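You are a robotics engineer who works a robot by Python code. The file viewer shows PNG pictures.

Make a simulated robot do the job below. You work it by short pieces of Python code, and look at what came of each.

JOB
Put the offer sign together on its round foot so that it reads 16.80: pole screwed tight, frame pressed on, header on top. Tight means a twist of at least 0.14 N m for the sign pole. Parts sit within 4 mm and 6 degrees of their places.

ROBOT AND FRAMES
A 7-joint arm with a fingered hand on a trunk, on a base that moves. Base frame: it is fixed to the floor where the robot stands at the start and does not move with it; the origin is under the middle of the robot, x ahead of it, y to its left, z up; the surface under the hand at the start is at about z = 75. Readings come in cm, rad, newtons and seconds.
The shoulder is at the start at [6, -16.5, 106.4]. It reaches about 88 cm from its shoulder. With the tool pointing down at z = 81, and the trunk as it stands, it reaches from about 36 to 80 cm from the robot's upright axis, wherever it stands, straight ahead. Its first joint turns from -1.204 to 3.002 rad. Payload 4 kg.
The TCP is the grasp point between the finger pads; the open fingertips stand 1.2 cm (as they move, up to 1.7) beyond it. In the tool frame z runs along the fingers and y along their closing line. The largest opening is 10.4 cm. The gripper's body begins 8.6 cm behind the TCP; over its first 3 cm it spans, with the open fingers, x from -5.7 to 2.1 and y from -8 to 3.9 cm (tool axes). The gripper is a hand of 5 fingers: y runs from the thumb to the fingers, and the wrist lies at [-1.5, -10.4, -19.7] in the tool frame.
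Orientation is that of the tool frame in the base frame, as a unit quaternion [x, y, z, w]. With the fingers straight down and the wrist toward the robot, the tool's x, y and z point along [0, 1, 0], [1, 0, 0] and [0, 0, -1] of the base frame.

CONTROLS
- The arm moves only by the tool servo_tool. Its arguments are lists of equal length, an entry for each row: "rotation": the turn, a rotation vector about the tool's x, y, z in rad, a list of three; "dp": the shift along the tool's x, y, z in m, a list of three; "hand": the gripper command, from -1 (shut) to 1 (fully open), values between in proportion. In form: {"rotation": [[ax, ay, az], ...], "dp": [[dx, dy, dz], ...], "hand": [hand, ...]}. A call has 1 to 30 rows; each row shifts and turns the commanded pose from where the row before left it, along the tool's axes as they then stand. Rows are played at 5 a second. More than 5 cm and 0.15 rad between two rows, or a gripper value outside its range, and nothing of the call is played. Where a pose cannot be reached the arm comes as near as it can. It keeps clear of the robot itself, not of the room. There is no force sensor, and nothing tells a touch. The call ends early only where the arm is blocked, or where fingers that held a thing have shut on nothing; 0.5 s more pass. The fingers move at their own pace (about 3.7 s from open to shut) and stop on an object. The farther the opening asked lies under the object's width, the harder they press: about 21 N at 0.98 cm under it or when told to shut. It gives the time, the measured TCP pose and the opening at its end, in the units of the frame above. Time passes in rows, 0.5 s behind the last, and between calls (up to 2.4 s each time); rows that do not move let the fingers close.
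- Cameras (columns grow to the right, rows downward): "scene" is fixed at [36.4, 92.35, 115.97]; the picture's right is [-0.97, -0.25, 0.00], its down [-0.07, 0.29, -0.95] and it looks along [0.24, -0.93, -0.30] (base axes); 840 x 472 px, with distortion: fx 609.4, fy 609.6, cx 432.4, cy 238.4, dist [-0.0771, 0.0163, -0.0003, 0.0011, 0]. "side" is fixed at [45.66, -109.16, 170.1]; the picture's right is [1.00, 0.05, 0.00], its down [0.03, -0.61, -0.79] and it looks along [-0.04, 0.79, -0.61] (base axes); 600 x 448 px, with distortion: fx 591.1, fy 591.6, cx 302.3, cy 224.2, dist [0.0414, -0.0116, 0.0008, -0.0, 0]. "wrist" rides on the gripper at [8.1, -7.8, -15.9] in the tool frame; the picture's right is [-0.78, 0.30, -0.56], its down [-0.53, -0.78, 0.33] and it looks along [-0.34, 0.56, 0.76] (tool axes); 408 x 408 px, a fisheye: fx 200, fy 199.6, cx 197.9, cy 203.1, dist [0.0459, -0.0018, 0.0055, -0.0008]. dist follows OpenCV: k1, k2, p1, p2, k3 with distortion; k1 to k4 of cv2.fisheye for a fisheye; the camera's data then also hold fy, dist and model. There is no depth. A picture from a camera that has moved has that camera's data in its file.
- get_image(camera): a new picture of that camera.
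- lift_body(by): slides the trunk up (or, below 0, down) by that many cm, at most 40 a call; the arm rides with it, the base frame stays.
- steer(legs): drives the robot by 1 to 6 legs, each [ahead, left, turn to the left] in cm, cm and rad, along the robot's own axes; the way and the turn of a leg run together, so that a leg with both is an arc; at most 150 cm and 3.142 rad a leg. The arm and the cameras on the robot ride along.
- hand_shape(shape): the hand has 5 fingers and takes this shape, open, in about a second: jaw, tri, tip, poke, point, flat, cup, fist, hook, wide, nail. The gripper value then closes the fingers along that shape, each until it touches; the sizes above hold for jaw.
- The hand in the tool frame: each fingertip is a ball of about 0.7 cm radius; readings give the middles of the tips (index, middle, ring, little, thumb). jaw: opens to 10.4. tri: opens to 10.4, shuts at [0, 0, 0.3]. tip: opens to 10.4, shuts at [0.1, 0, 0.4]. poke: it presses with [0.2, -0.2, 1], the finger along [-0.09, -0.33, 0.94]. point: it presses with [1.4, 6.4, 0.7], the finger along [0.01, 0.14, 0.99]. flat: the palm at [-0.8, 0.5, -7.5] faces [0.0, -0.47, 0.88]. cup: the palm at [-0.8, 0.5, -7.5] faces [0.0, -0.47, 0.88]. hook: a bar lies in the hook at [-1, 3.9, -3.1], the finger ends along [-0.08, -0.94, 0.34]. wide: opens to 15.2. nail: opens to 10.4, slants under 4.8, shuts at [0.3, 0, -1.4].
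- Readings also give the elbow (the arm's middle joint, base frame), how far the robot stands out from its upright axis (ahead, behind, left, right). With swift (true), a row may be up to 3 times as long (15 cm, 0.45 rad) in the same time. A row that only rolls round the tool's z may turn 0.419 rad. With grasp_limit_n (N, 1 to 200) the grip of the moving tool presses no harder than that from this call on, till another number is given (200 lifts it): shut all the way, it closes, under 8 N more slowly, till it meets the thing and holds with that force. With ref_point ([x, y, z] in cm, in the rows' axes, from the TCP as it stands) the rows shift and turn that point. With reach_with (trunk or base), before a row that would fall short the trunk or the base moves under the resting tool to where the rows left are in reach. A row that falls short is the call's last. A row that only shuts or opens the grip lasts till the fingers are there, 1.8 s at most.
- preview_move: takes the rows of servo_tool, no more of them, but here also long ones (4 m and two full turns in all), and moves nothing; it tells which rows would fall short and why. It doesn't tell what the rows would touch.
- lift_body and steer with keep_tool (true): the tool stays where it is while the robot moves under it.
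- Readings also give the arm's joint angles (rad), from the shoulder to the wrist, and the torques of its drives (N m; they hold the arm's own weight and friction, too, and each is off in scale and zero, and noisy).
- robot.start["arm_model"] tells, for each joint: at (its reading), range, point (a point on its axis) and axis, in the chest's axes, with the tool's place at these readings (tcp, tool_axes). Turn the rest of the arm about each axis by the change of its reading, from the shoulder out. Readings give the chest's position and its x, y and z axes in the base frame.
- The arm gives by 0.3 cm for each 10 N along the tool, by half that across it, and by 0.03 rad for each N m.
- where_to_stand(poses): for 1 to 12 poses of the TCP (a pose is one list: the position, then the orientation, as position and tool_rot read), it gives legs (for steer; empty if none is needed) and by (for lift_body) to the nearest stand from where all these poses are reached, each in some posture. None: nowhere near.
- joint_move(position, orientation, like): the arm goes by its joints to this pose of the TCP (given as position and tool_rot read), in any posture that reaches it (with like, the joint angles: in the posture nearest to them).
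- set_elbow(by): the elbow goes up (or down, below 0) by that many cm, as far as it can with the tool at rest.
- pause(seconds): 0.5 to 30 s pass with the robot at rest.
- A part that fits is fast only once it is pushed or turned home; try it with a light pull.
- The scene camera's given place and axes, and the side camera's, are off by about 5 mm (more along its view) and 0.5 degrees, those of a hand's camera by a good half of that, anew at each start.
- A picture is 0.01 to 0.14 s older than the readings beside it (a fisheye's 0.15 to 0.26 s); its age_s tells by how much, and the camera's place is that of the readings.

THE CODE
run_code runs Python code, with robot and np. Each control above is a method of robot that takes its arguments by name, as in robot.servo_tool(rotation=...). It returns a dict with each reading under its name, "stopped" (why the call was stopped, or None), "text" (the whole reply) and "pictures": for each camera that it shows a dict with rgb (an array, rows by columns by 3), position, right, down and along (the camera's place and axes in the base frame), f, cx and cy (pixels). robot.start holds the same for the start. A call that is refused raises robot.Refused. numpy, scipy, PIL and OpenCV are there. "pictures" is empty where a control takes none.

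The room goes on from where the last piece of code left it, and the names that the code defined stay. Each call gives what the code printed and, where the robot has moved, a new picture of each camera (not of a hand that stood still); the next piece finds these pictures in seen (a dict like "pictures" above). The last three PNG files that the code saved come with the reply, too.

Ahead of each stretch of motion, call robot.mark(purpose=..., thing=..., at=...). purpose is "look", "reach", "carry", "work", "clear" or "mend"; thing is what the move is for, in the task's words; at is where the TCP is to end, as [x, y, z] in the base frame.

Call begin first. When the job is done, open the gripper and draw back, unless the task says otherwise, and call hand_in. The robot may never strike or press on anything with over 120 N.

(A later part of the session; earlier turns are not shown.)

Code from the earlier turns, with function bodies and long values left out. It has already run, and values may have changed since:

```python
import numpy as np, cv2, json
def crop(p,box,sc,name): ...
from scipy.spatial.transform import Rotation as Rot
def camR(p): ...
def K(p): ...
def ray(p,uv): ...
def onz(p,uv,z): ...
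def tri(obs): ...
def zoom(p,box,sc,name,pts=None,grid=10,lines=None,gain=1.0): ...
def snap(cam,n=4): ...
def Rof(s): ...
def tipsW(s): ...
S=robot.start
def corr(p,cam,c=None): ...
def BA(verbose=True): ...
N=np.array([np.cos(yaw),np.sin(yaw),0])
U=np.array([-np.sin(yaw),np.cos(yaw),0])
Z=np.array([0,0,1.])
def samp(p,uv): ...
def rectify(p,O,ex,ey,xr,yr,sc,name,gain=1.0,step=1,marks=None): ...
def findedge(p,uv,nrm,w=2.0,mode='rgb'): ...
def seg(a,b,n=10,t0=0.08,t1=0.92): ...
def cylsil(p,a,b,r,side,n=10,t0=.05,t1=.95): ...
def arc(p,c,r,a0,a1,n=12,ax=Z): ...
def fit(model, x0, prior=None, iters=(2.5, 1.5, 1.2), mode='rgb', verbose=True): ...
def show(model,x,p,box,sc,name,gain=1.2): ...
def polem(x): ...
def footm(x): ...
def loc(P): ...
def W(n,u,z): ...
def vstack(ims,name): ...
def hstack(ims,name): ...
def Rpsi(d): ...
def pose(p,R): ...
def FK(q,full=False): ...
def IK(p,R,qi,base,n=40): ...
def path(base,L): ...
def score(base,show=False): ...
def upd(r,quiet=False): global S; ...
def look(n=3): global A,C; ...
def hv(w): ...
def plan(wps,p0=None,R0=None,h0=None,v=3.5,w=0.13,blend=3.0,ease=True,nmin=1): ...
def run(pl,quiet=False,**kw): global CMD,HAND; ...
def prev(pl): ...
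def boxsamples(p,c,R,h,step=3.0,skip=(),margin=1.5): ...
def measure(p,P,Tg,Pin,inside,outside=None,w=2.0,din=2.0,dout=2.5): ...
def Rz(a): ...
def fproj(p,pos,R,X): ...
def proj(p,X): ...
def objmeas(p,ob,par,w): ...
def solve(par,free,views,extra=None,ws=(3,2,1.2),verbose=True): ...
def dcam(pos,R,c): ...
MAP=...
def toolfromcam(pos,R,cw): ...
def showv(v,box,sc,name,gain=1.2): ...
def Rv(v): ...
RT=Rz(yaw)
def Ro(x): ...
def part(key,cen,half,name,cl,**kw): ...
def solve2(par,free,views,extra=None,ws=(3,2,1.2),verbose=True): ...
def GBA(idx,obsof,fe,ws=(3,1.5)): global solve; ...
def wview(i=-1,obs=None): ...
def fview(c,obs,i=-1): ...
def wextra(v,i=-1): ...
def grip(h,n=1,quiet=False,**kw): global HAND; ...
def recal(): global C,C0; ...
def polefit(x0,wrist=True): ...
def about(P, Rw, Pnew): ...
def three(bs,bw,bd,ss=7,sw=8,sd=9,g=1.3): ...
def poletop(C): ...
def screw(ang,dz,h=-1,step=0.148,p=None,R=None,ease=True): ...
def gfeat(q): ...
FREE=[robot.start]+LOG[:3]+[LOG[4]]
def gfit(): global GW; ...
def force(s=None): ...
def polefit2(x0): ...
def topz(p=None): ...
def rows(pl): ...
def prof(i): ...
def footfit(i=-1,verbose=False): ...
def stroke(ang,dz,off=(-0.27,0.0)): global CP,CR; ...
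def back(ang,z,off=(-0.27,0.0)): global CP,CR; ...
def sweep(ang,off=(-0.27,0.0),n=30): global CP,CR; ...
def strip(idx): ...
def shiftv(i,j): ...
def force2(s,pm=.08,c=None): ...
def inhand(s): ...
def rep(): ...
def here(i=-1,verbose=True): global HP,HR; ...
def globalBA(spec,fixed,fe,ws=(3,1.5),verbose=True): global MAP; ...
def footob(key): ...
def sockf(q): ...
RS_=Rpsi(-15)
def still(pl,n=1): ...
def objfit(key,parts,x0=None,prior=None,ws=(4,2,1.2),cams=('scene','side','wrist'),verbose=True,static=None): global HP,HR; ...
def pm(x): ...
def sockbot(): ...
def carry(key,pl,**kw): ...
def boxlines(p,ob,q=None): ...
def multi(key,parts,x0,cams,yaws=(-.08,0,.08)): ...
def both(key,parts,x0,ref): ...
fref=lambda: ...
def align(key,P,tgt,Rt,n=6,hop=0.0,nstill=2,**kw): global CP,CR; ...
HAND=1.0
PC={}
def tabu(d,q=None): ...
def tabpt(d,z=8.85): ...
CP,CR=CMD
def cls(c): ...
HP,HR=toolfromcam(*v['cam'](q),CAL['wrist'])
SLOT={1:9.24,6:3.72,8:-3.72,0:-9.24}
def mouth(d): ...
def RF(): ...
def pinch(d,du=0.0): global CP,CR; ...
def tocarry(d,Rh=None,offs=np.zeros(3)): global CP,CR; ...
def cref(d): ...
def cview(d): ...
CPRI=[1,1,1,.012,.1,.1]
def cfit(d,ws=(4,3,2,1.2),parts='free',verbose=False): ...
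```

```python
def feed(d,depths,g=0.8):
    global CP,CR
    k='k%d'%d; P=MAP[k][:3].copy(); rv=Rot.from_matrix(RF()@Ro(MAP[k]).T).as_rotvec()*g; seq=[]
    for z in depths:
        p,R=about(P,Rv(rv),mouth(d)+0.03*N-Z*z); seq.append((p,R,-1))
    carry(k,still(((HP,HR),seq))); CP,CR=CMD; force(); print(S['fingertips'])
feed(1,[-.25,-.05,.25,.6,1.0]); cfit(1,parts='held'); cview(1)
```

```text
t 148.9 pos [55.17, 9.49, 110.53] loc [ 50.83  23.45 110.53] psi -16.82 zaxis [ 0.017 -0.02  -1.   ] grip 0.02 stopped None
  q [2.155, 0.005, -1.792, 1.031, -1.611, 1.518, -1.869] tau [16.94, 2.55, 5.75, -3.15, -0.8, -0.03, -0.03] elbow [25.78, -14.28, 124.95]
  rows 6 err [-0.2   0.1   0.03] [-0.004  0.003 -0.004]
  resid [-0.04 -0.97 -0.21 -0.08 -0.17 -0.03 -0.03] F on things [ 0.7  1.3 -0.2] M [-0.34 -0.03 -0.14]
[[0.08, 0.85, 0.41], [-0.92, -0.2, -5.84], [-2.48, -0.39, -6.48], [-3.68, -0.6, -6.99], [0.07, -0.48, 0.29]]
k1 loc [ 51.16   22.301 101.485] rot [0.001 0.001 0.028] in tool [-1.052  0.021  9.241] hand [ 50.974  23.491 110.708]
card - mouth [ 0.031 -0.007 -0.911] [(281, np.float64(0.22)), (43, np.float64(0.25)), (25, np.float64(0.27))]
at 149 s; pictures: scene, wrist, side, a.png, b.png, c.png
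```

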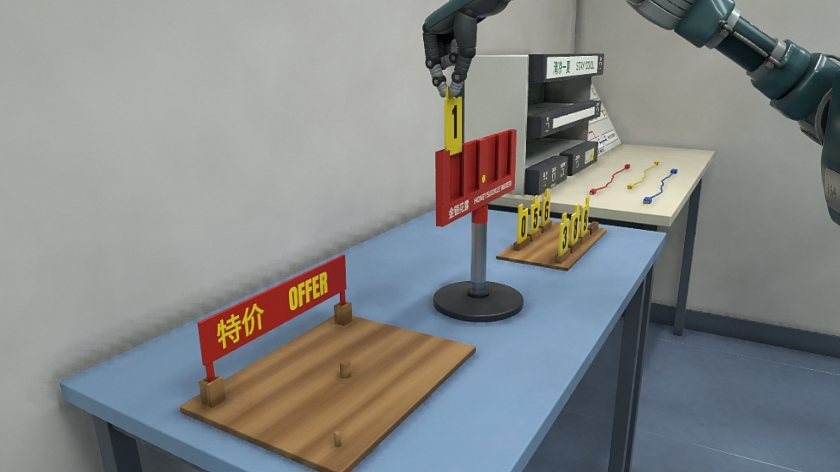

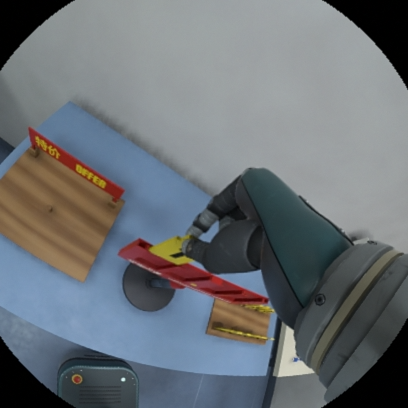

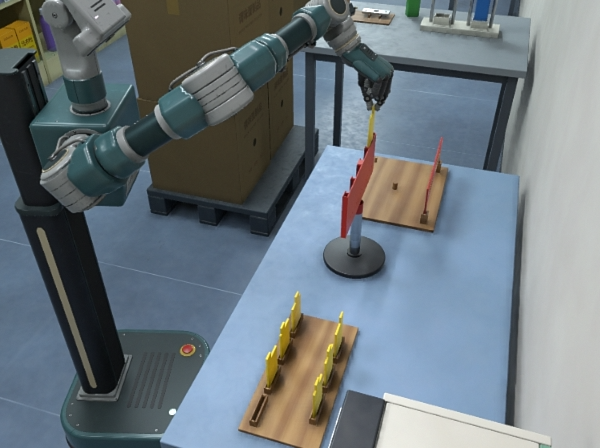

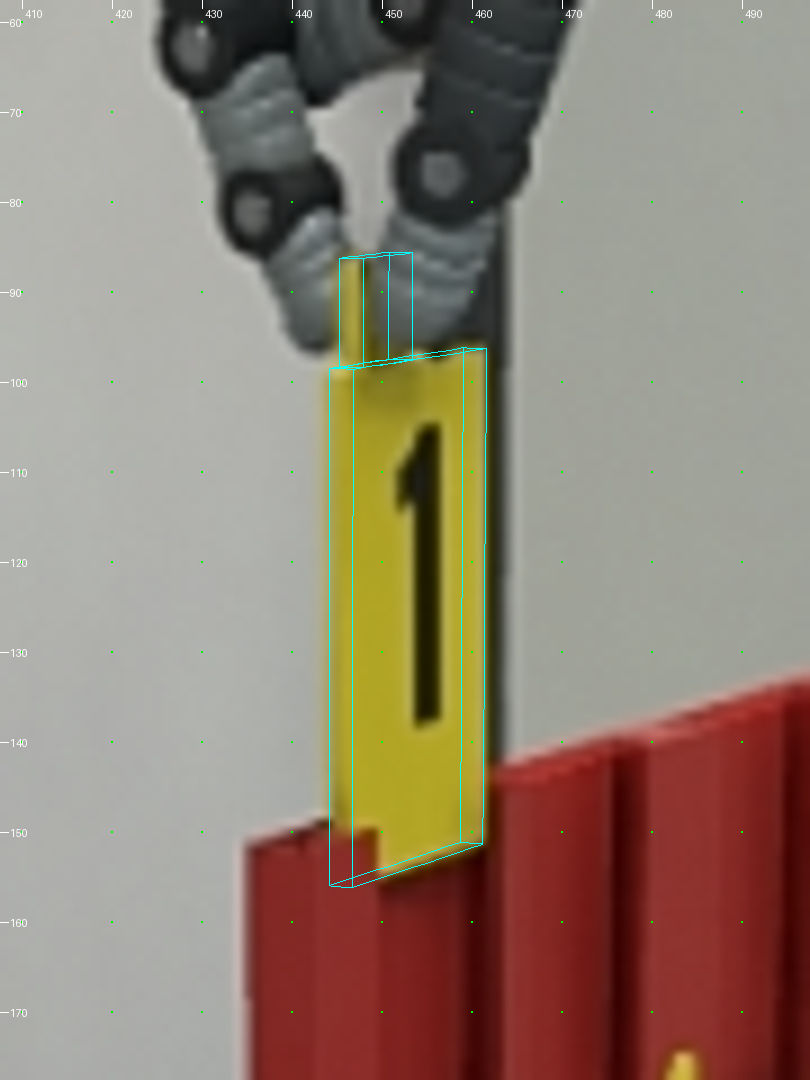

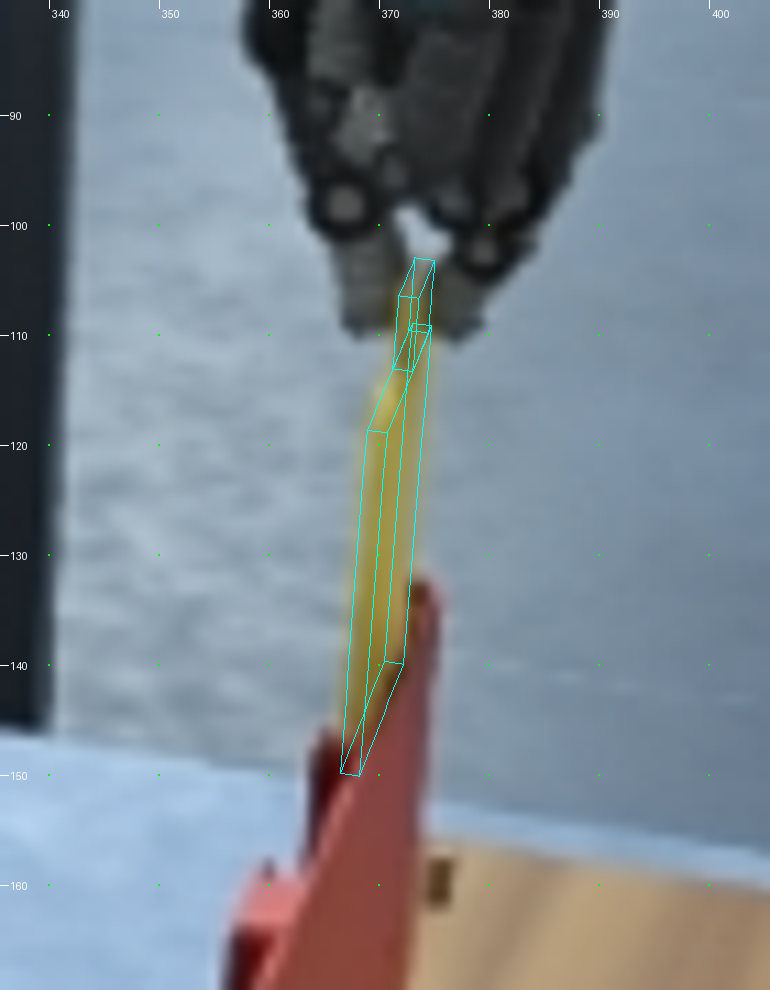

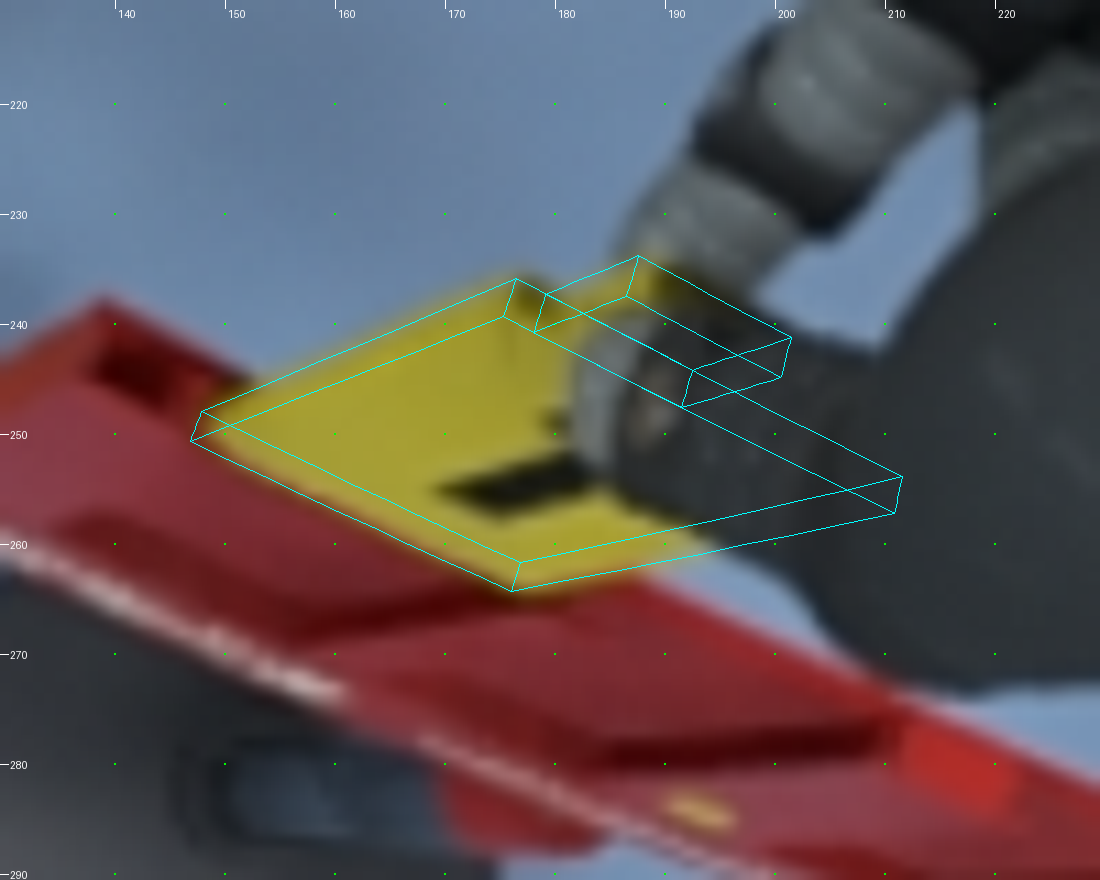

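```python
def slide(d):
    global CP,CR
    dz=7.42+cref(d)()[2]
    carry('k%d'%d,still(plan([(HP-Z*dz,HR,-1)],HP,HR,v=1.2,blend=0))); CP,CR=CMD; force(); print(S['fingertips'])
    cfit(d,parts='held',ws=(2,1.2)); signview()
def signview(top=10):
    R=Ro(MAP['fr']); zoom(C['scene'],(420,70,540,240),7,'a.png')
    rectify(C['scene'],MAP['fr'][:3]-R[:,0]*.2,-R[:,1],R[:,2],(-16,16),(-12,top),40,'b.png',gain=1.2)
slide(1); print(footfit())
```

```text
t 151.0 pos [55.34, 9.5, 103.98] loc [ 51.    23.5  103.98] psi -16.82 zaxis [ 0.017 -0.02  -1.   ] grip 0.02 stopped None
  q [2.082, 0.044, -1.84, 1.173, -1.672, 1.447, -1.742] tau [17.08, 2.67, 6.56, -2.9, -0.8, 0.08, -0.03] elbow [27.18, -15.7, 122.61]
  rows 9 err [ 0.02  0.   -0.22] [ 0.    -0.001 -0.002]
  resid [-0.29 -0.3  -0.04  0.05 -0.15  0.   -0.04] F on things [ 0.4  0.5 -0.4] M [-0.17 -0.08 -0.04]
[[0.12, 0.81, 0.39], [-0.92, -0.2, -5.84], [-2.48, -0.39, -6.48], [-3.68, -0.6, -6.99], [0.07, -0.48, 0.29]]
k1 loc [51.149 22.296 94.779] rot [0.003 0.004 0.006] in tool [-1.115 -0.06   9.233] hand [ 51.042  23.546 103.995]
card - mouth [ 0.023 -0.009 -7.616] [(271, np.float64(0.24)), (24, np.float64(0.33)), (4, np.float64(0.4))]
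[52.828 -0.643]
at 151 s; pictures: scene, wrist, side, a.png, b.png
```

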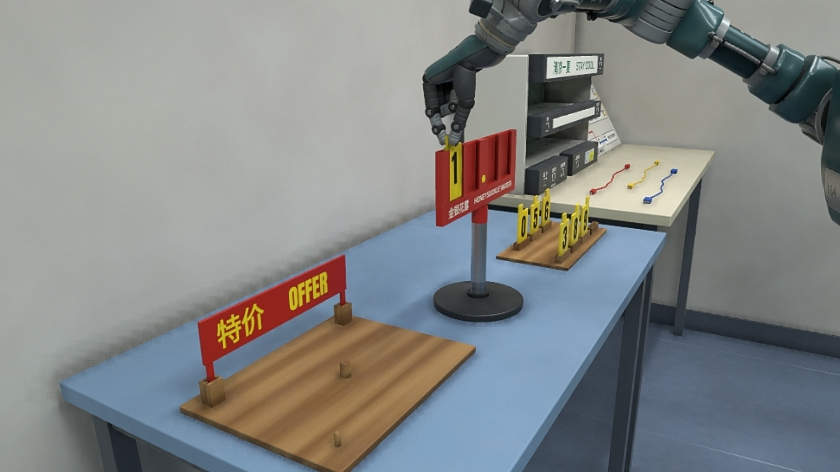

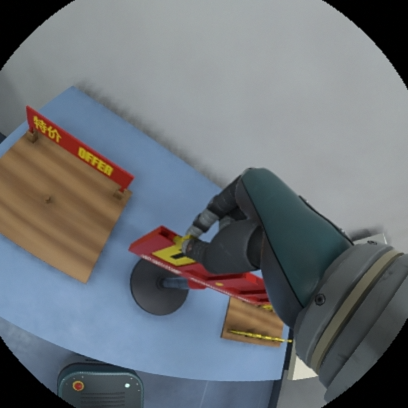

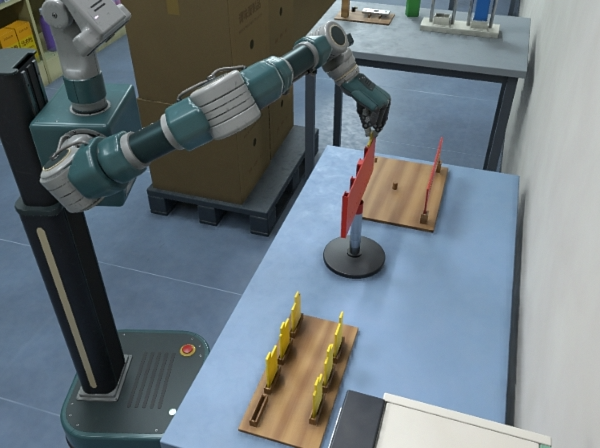

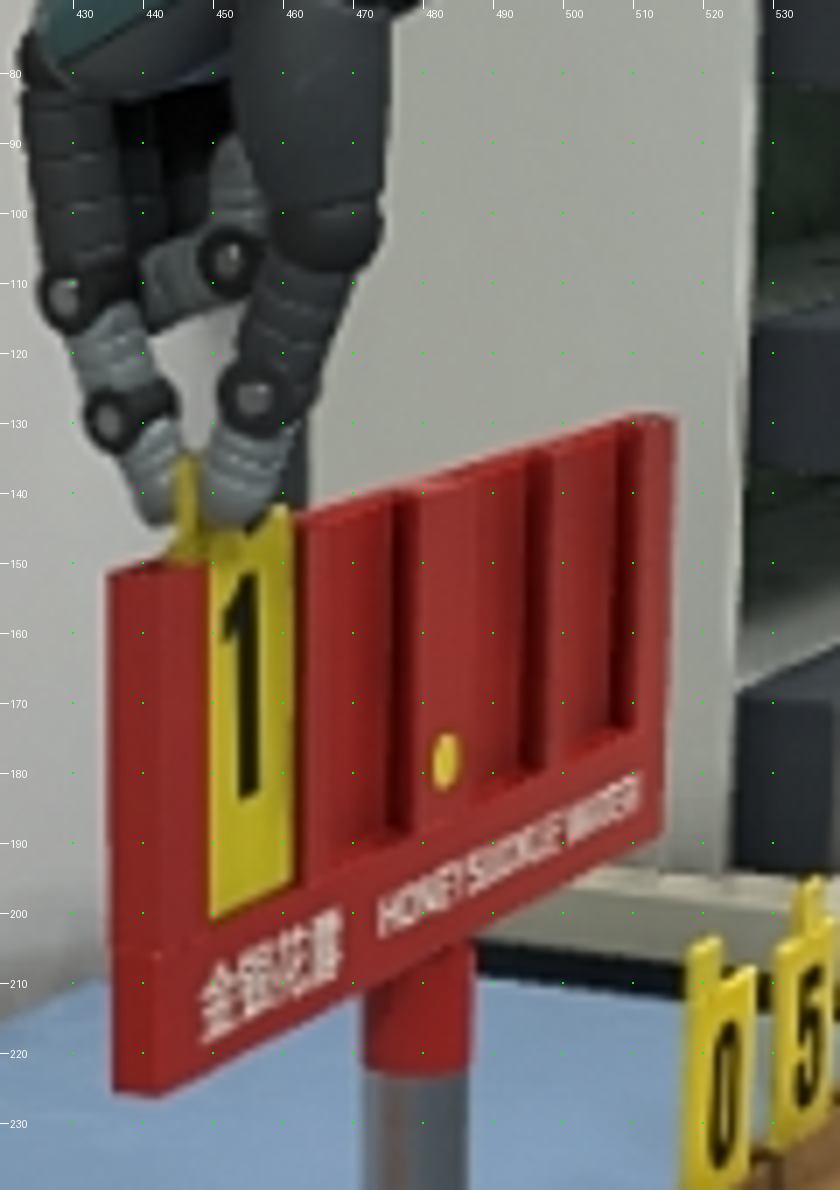

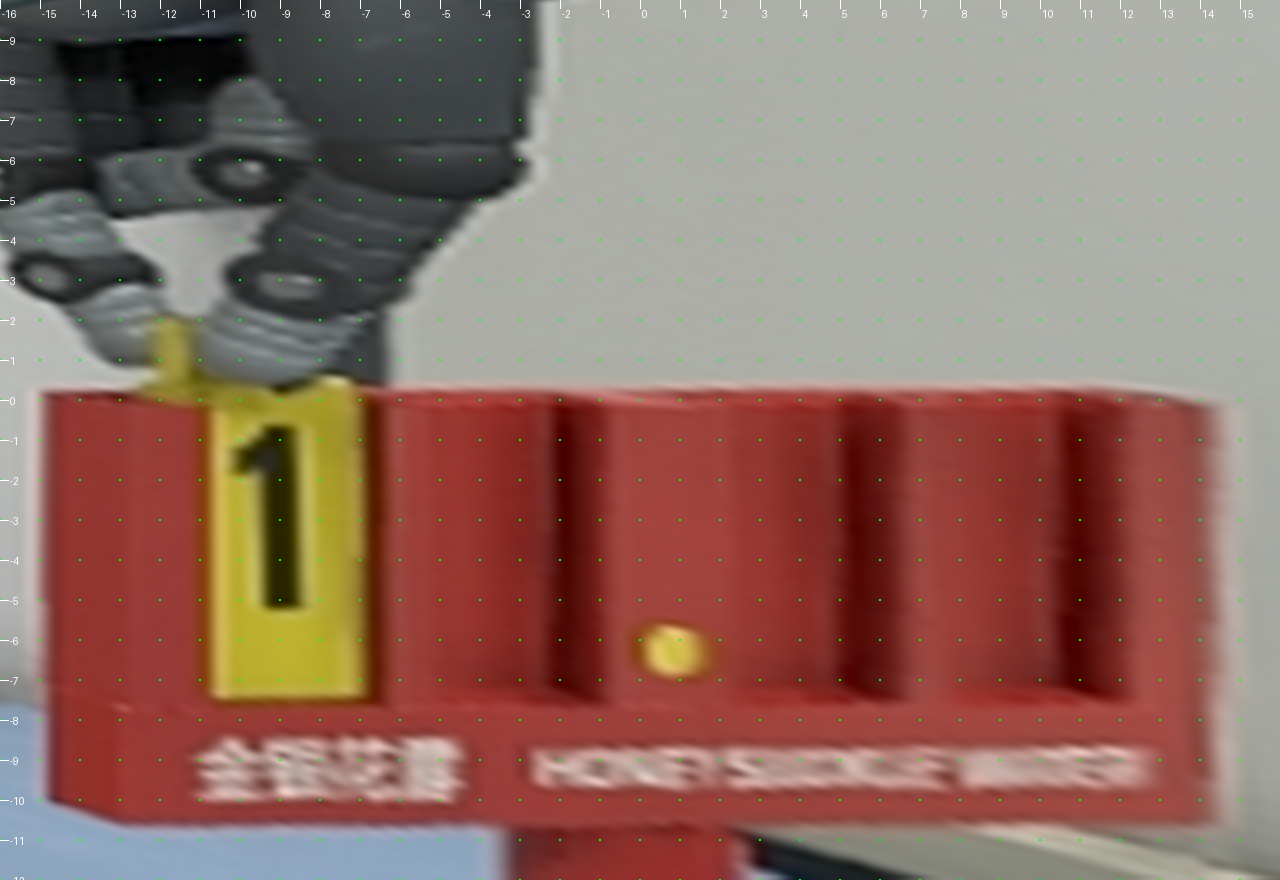

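```python
def nextcard(dprev,d):
    global CP,CR,HP,HR
    robot.mark(purpose='clear',thing='digit card %d'%dprev,at=[float(a) for a in HP+Z*5])
    grip(hv(2.6),1,True); pg=tabpt(d,9.0); l=loc(HP); le=loc(pg)
    robot.mark(purpose='reach',thing='digit card %d'%d,at=[float(a) for a in pg])
    pl=still(plan([(HP+Z*5.5,RS_,hv(2.6)),(W((l[0]+le[0])/2,-8,109),RS_,hv(2.6)),(pg+Z*7,RS_,hv(2.6)),(pg,RS_,hv(2.6))],HP,HR,v=3.8,blend=3.5)); prev(pl)
    run(pl); CP,CR=CMD; look(); FREE.append(S); gfit()
    vs=objfit('k%d'%d,PC[d]['held'],prior=[.05,.08,0,0,.01,.01],ws=(4,2.5,1.5,1.2),verbose=False); print('tab - hand',loc(tabpt(d,8.98)-HP))
    zoom(C['wrist'],(130,200,240,290),9,'c.png',lines=sum([boxlines(C['wrist'],o) for o in PC[d]['free']],[])); signview(4)
nextcard(1,6)
```

```text
every row is in reach
fingertips at the last pose, as now bent (base frame): [[47.0, -45.5, 84.5], [44.5, -45.7, 89.7], [43.7, -47.2, 90.5], [43.3, -48.3, 91.1], [43.0, -44.5, 84.6]]
t 157.5 pos [45.03, -44.83, 84.98] loc [ 55.1  -31.65  84.98] psi -14.95 zaxis [-0.006  0.001 -1.   ] grip 2.5 stopped None
  q [1.93, 1.459, -2.007, 1.735, -1.936, 0.951, -2.464] tau [8.6, -5.2, 8.92, 0.51, -0.44, -0.33, 0.0] elbow [2.83, -49.93, 107.5]
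  rows 23 err [-0.03 -0.02 -0.02] [0.001 0.006 0.001]
k6 loc [ 55.029 -31.1    76.   ] rot [ 0.    -0.017  0.008] in tool [0.643 0.029 9.319] hand [ 55.054 -31.723  85.32 ]
tab - hand [-0.17   0.122 -0.342]
at 158 s; pictures: scene, wrist, side, c.png, a.png, b.png
```

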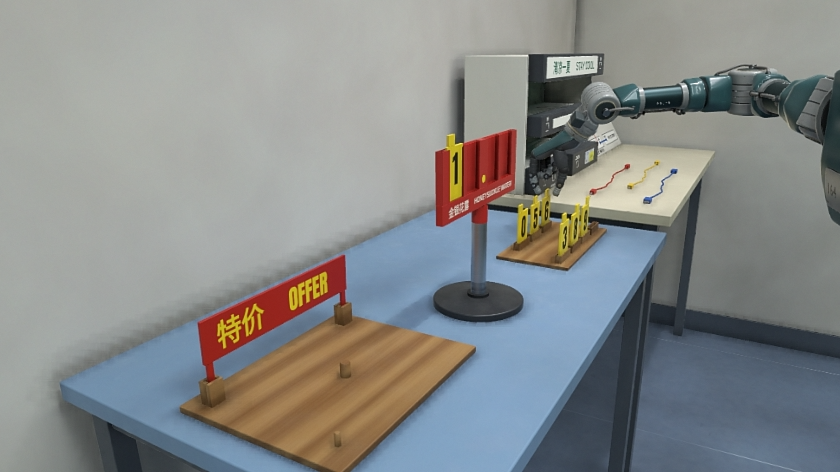

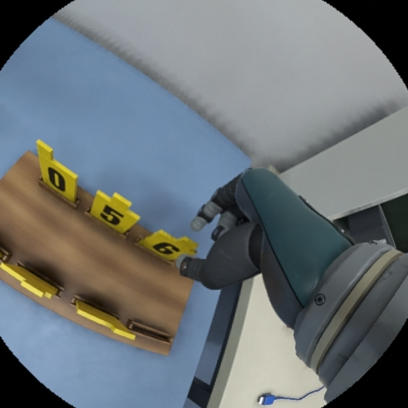

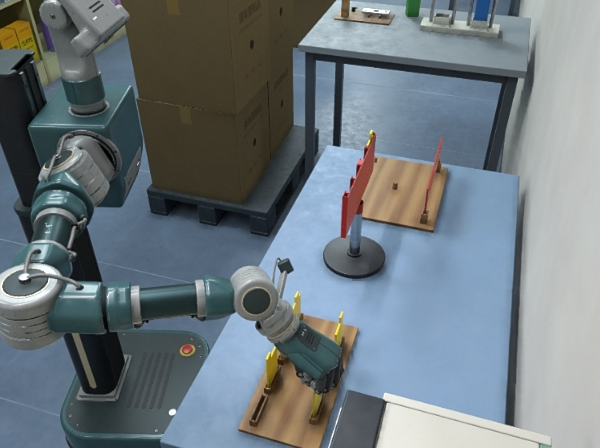

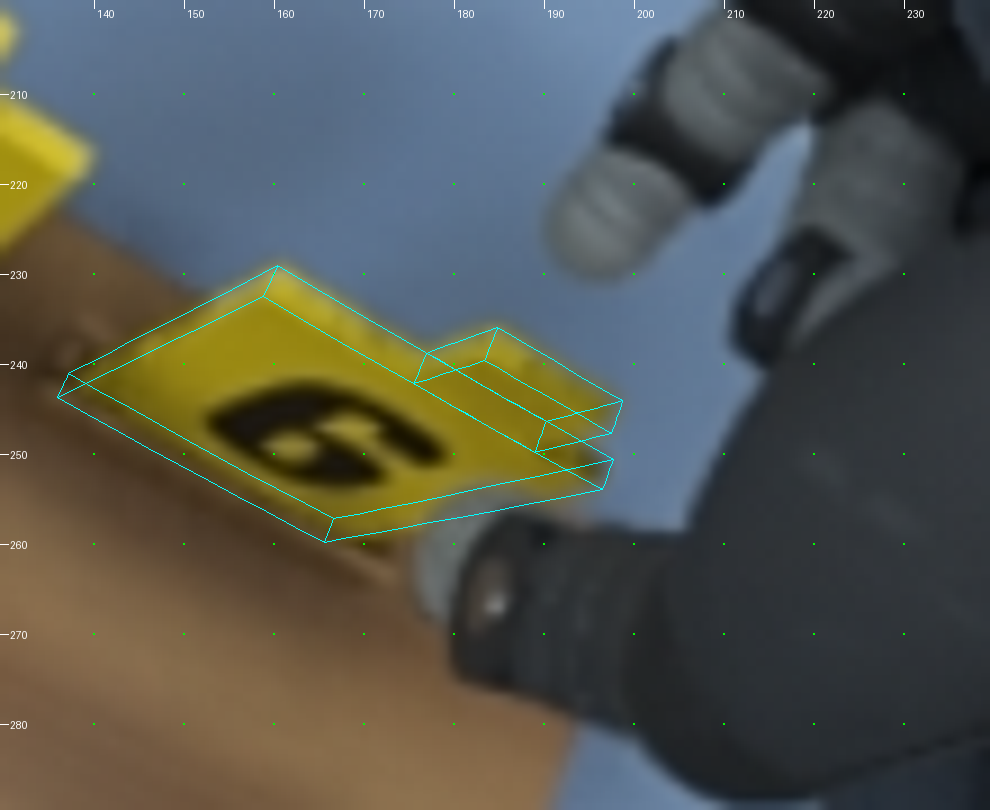

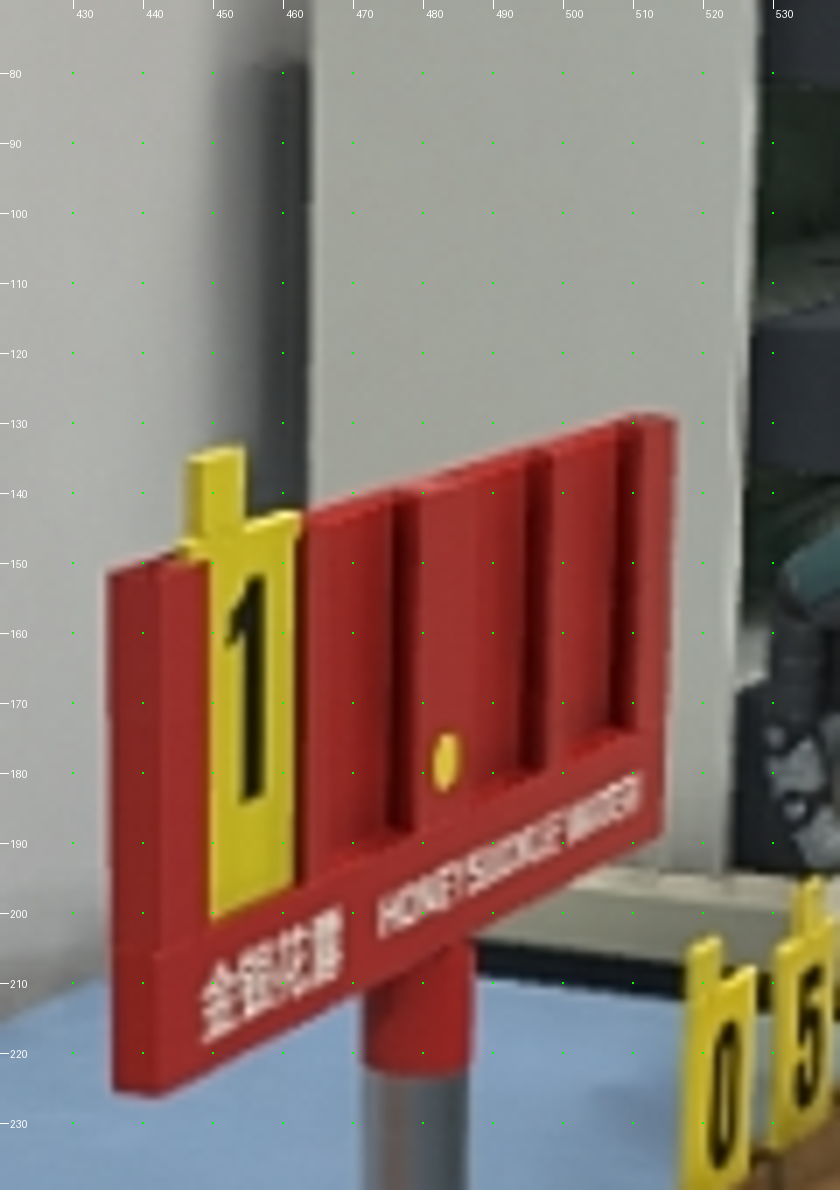

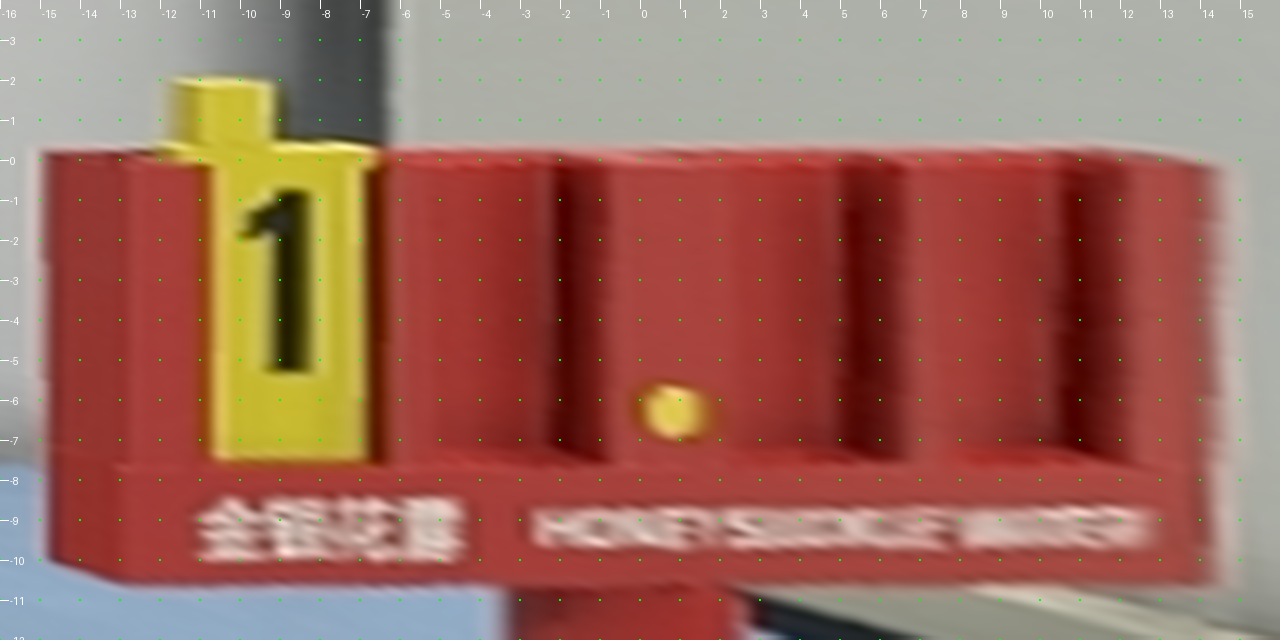

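```python
import inspect
print(loc(HP), loc(np.array(S['position'])), HAND)
print(MAP.keys(), SLOT)
```

```text
[ 55.054 -31.723  85.32 ] [ 55.098 -31.648  84.98 ] -0.5
dict_keys(['zt', 'zb', 'yaw', 'b1', 'b2', 'tb', 'foot', 'pole', 'cscene', 'cside', 'cwrist', 'v0', 'v1', 'v2', '_sd', 'fr', 'frd', 'hd', 'hdd', 'v', 'v3', 'v4', 'f0', 'f20', 'sock', 'v5', 'v20', 'v23', 'cd', 'k3', 'k8', 'k9', 'k1', 'k0', 'k5', 'k6', 'fr0', 'v24', 'v36', 'v37']) {1: 9.24, 6: 3.72, 8: -3.72, 0: -9.24}
at 158 s; pictures: none, as the robot has not moved
```

```python
look()
vs=objfit('k6',PC[6]['held'],prior=[.05,.08,0,0,.01,.01],ws=(4,2.5,1.5,1.2),verbose=False); print('tab - hand',loc(tabpt(6,8.98)-HP))
zoom(C['wrist'],(130,200,240,290),9,'c.png',lines=sum([boxlines(C['wrist'],o) for o in PC[6]['free']],[]))
```

```text
k6 loc [ 55.022 -31.099  76.   ] rot [ 0.    -0.023  0.014] in tool [0.686 0.046 9.24 ] hand [ 55.029 -31.762  85.241]
tab - hand [-0.21   0.162 -0.264]
at 158 s; pictures: c.png
```

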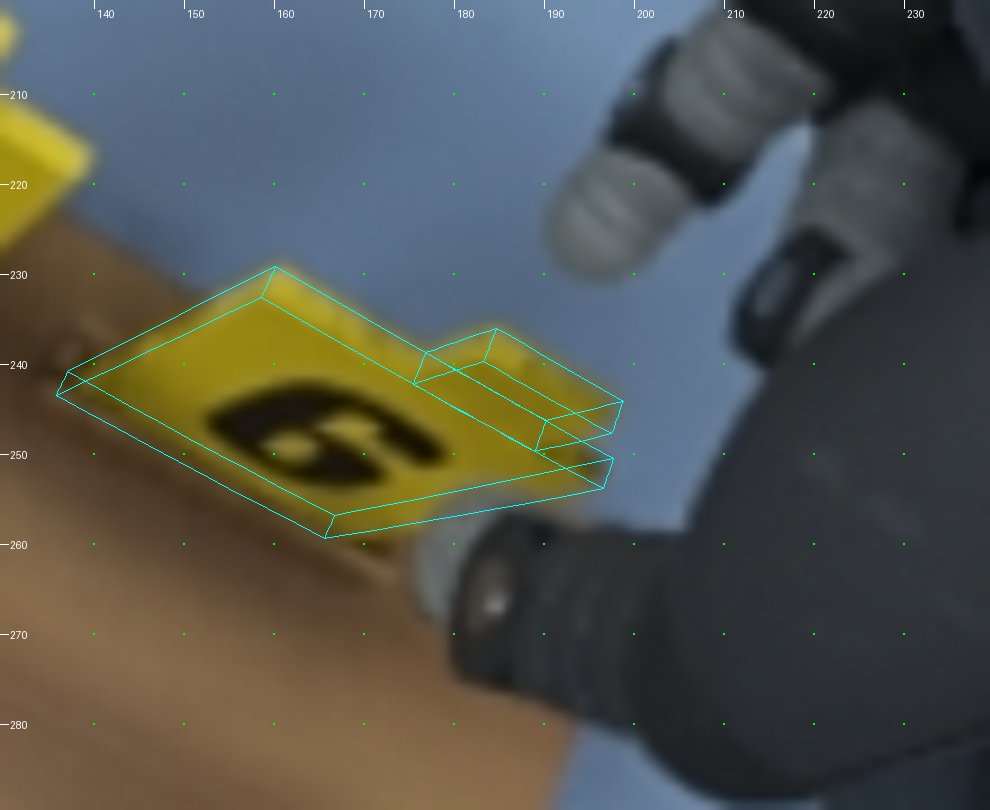

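```python
print(tabu(6),tabu(8),tabu(0),tabu(1))
HP[2]=85.1
pinch(6,0.1)
```

```text
-0.4999999999999999 -1.1666666666666665 1.5 1.1666666666666667
t 159.6 pos [44.79, -44.53, 84.78] loc [ 54.79 -31.42  84.78] psi -14.95 zaxis [ 0.002  0.004 -1.   ] grip 0.03 stopped None
  q [1.927, 1.464, -2.007, 1.751, -1.948, 0.944, -2.449] tau [8.59, -4.8, 9.07, 0.61, -0.38, -0.28, -0.05] elbow [3.26, -49.92, 107.22]
  rows 2 err [-0.01  0.09 -0.2 ] [ 0.004 -0.002  0.001]
[[0.15, 0.7, 0.5], [-0.87, -0.33, -5.32], [-2.51, -0.8, -6.09], [-3.63, -0.83, -6.62], [-0.01, -0.69, 0.28]]
k6 loc [ 55.057 -31.044  75.997] rot [ 0.002 -0.003  0.023] in tool [0.21  0.005 8.87 ] hand [ 55.027 -31.294  84.866]
at 160 s; pictures: scene, wrist, side, a.png
```

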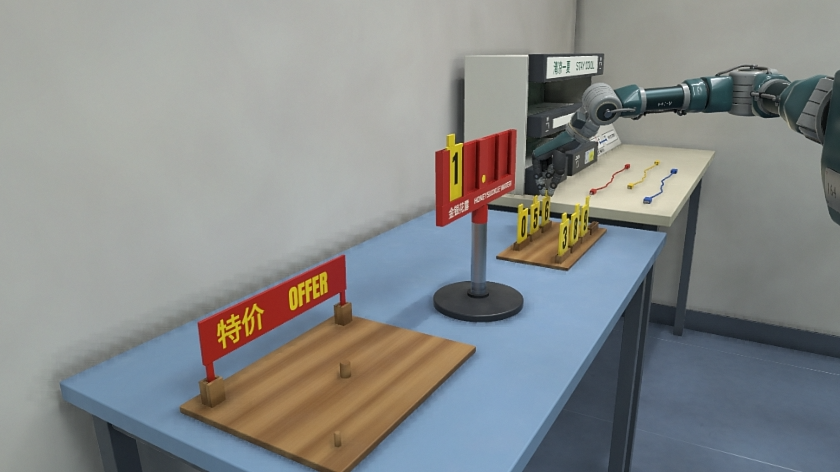

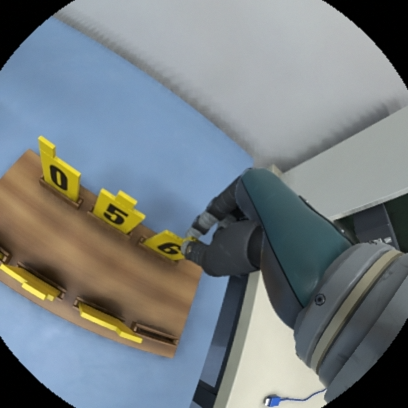

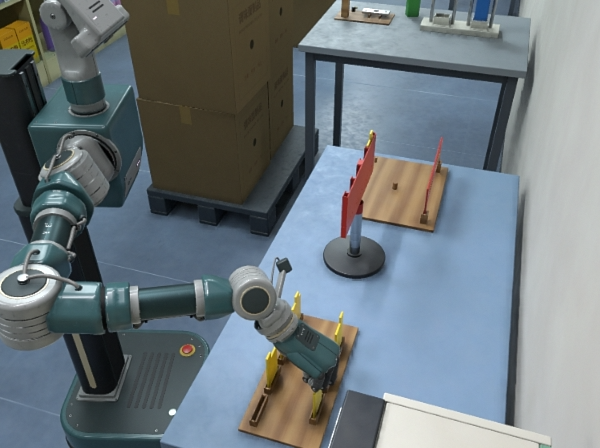

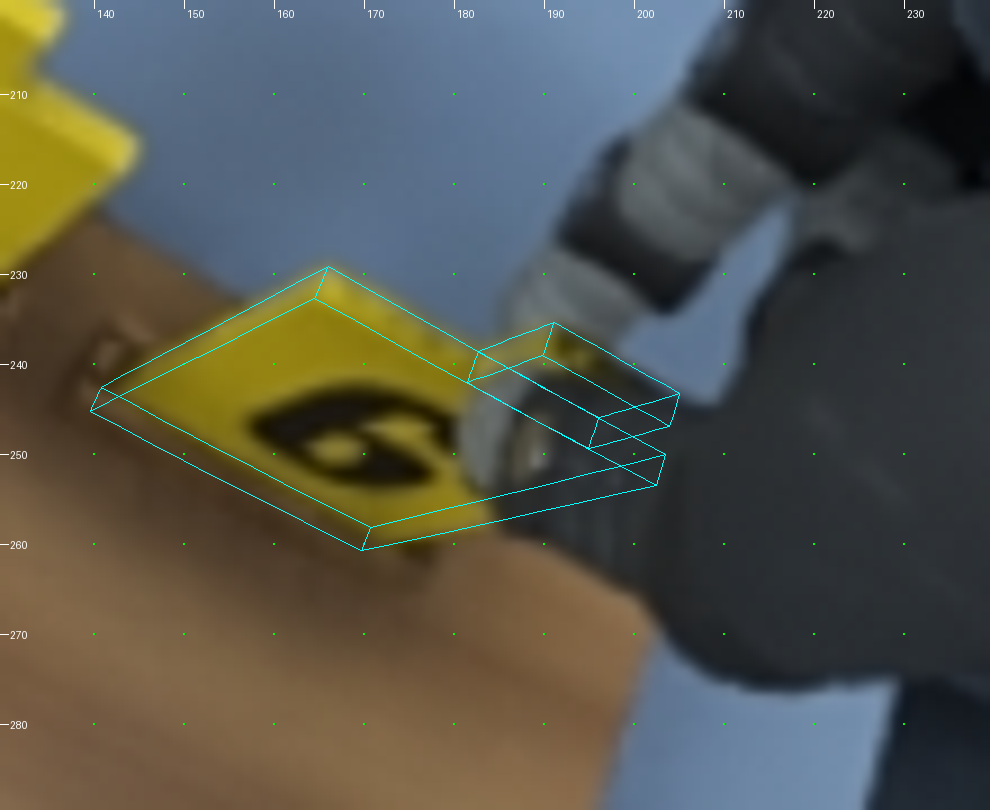

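```python
tocarry(6,offs=0.3*N-0.05*U)
MAP['k6'][3]=0; cfit(6,ws=(6,4,3,2,1.2)); cview(6)
```

```text
every row is in reach
fingertips at the last pose, as now bent (base frame): [[54.4, 2.4, 111.5], [53.2, 1.7, 117.3], [52.3, 0.3, 118.1], [52.0, -0.8, 118.7], [53.0, 2.7, 111.7]]
t 164.5 pos [53.63, 2.52, 112.06] loc [ 51.15  16.31 112.06] psi -14.95 zaxis [ 0.002  0.004 -1.   ] grip 0.03 stopped None
  q [2.206, 0.227, -1.778, 1.25, -1.588, 1.508, -1.897] tau [16.0, 1.46, 6.59, -2.77, -0.8, -0.1, 0.0] elbow [24.86, -21.72, 126.06]
  rows 23 err [-0.31 -0.14 -0.11] [ 0.004 -0.002 -0.004]
[[0.15, 0.7, 0.5], [-0.82, -0.18, -5.76], [-2.52, -0.4, -6.59], [-3.69, -0.62, -6.96], [-0.04, -0.64, 0.28]]
k6 loc [ 51.075  16.579 103.155] rot [0.006 0.029 0.072] in tool [ 0.145 -0.208  9.018] hand [ 51.27   16.401 112.173]
card - mouth [-0.085 -0.209  0.757] [(291, np.float64(0.24)), (53, np.float64(0.25)), (24, np.float64(0.27))]
at 165 s; pictures: scene, wrist, side, a.png, b.png, c.png
```

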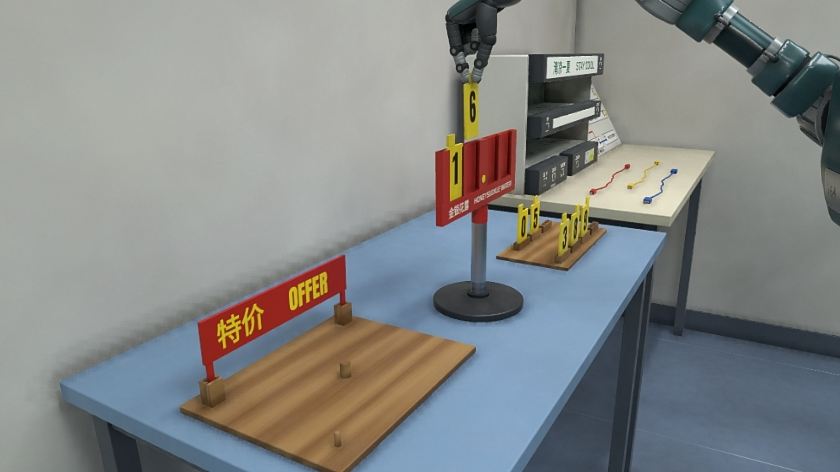

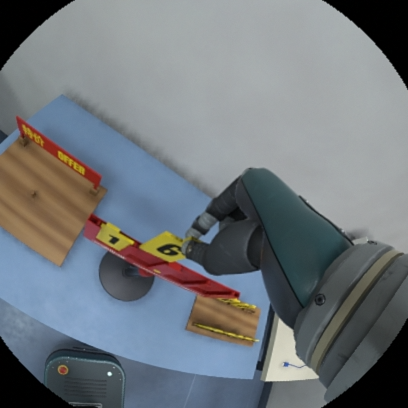

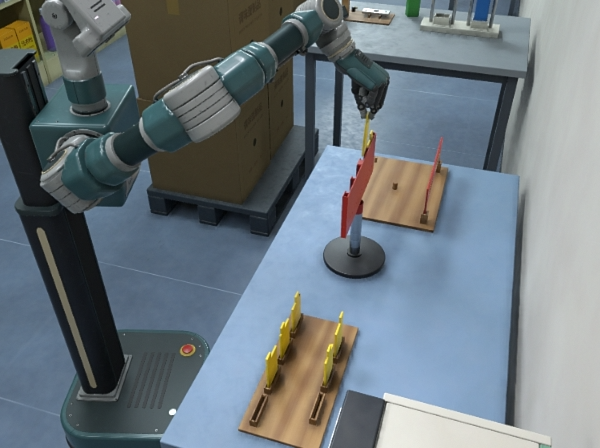

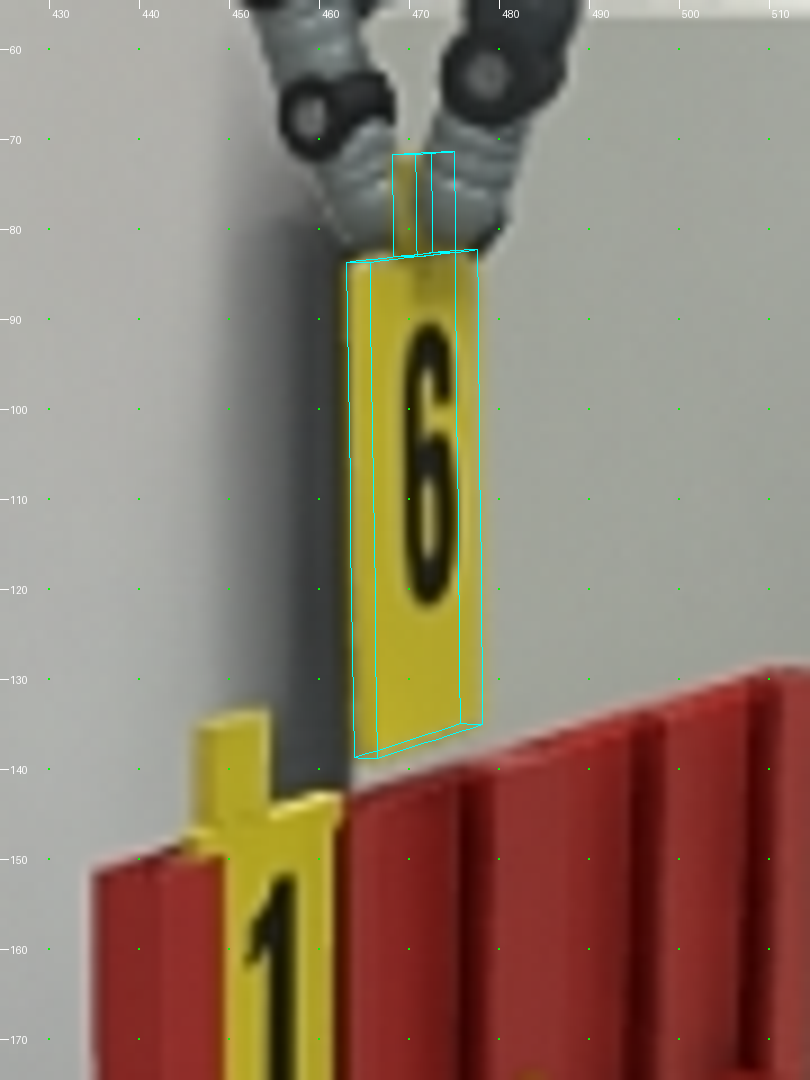

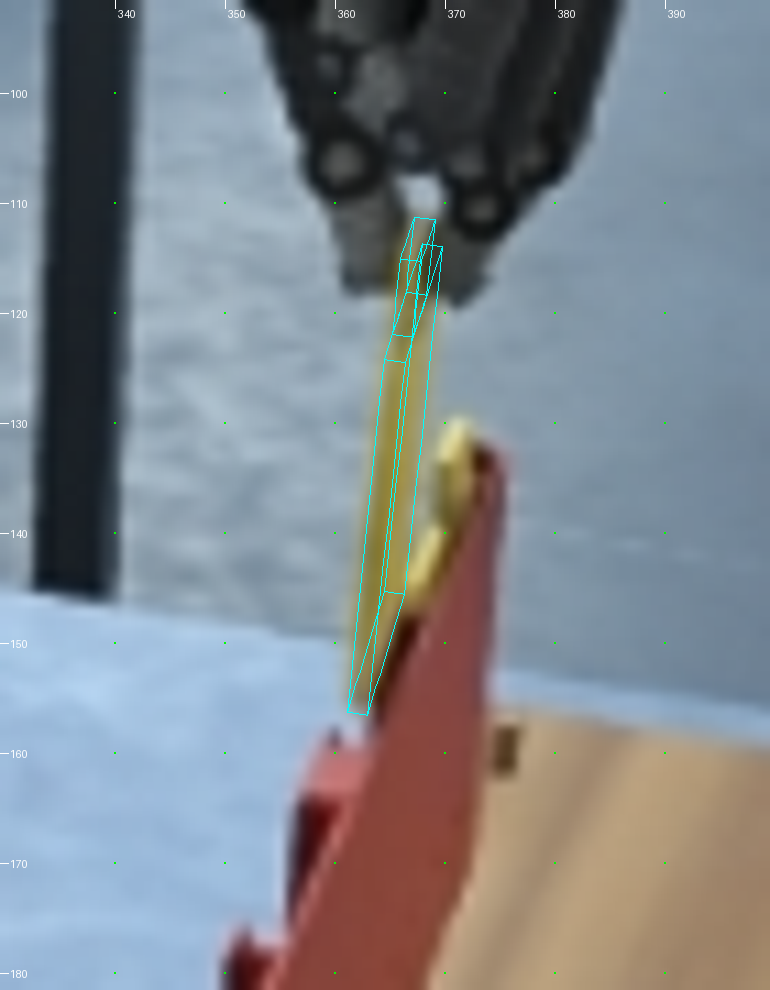

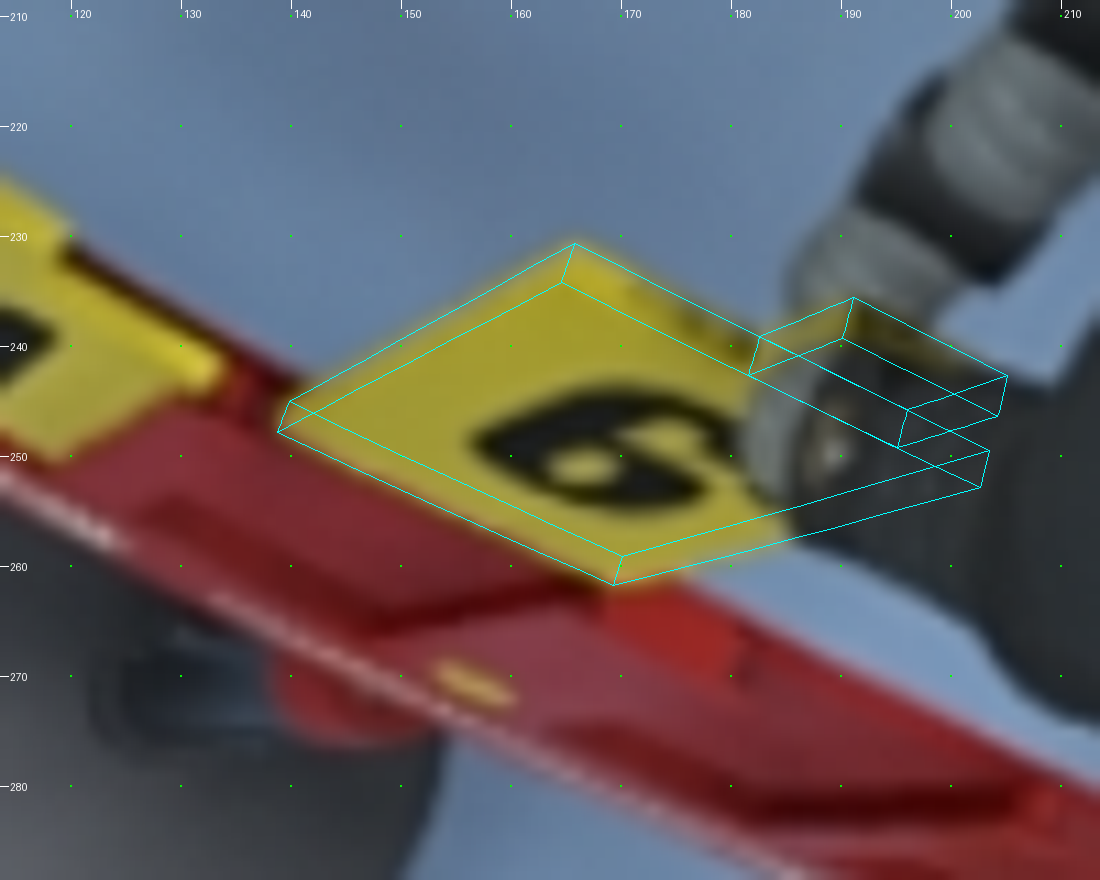

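```python
align('k6',MAP['k6'][:3].copy(),mouth(6)+Z*.3,RF(),n=3,nstill=1); cfit(6); cview(6)
```

```text
t 165.6 pos [53.58, 2.71, 111.69] loc [ 51.05  16.49 111.69] psi -18.54 zaxis [ 0.027 -0.017 -1.   ] grip 0.03 stopped None
  q [2.215, 0.204, -1.801, 1.262, -1.613, 1.532, -1.817] tau [16.11, 1.68, 6.75, -3.38, -0.69, 0.16, -0.03] elbow [25.01, -21.11, 126.58]
  rows 4 err [-0.07 -0.16 -0.03] [-0.007  0.002  0.002]
k6 loc [ 51.127  16.695 102.686] rot [-0.007  0.003  0.017] in tool [ 0.173 -0.267  8.95 ] hand [ 51.101  16.605 111.642]
card - mouth [-0.032 -0.093  0.288] [(279, np.float64(0.24)), (53, np.float64(0.23)), (25, np.float64(0.27))]
at 166 s; pictures: scene, wrist, side, a.png, b.png, c.png
```

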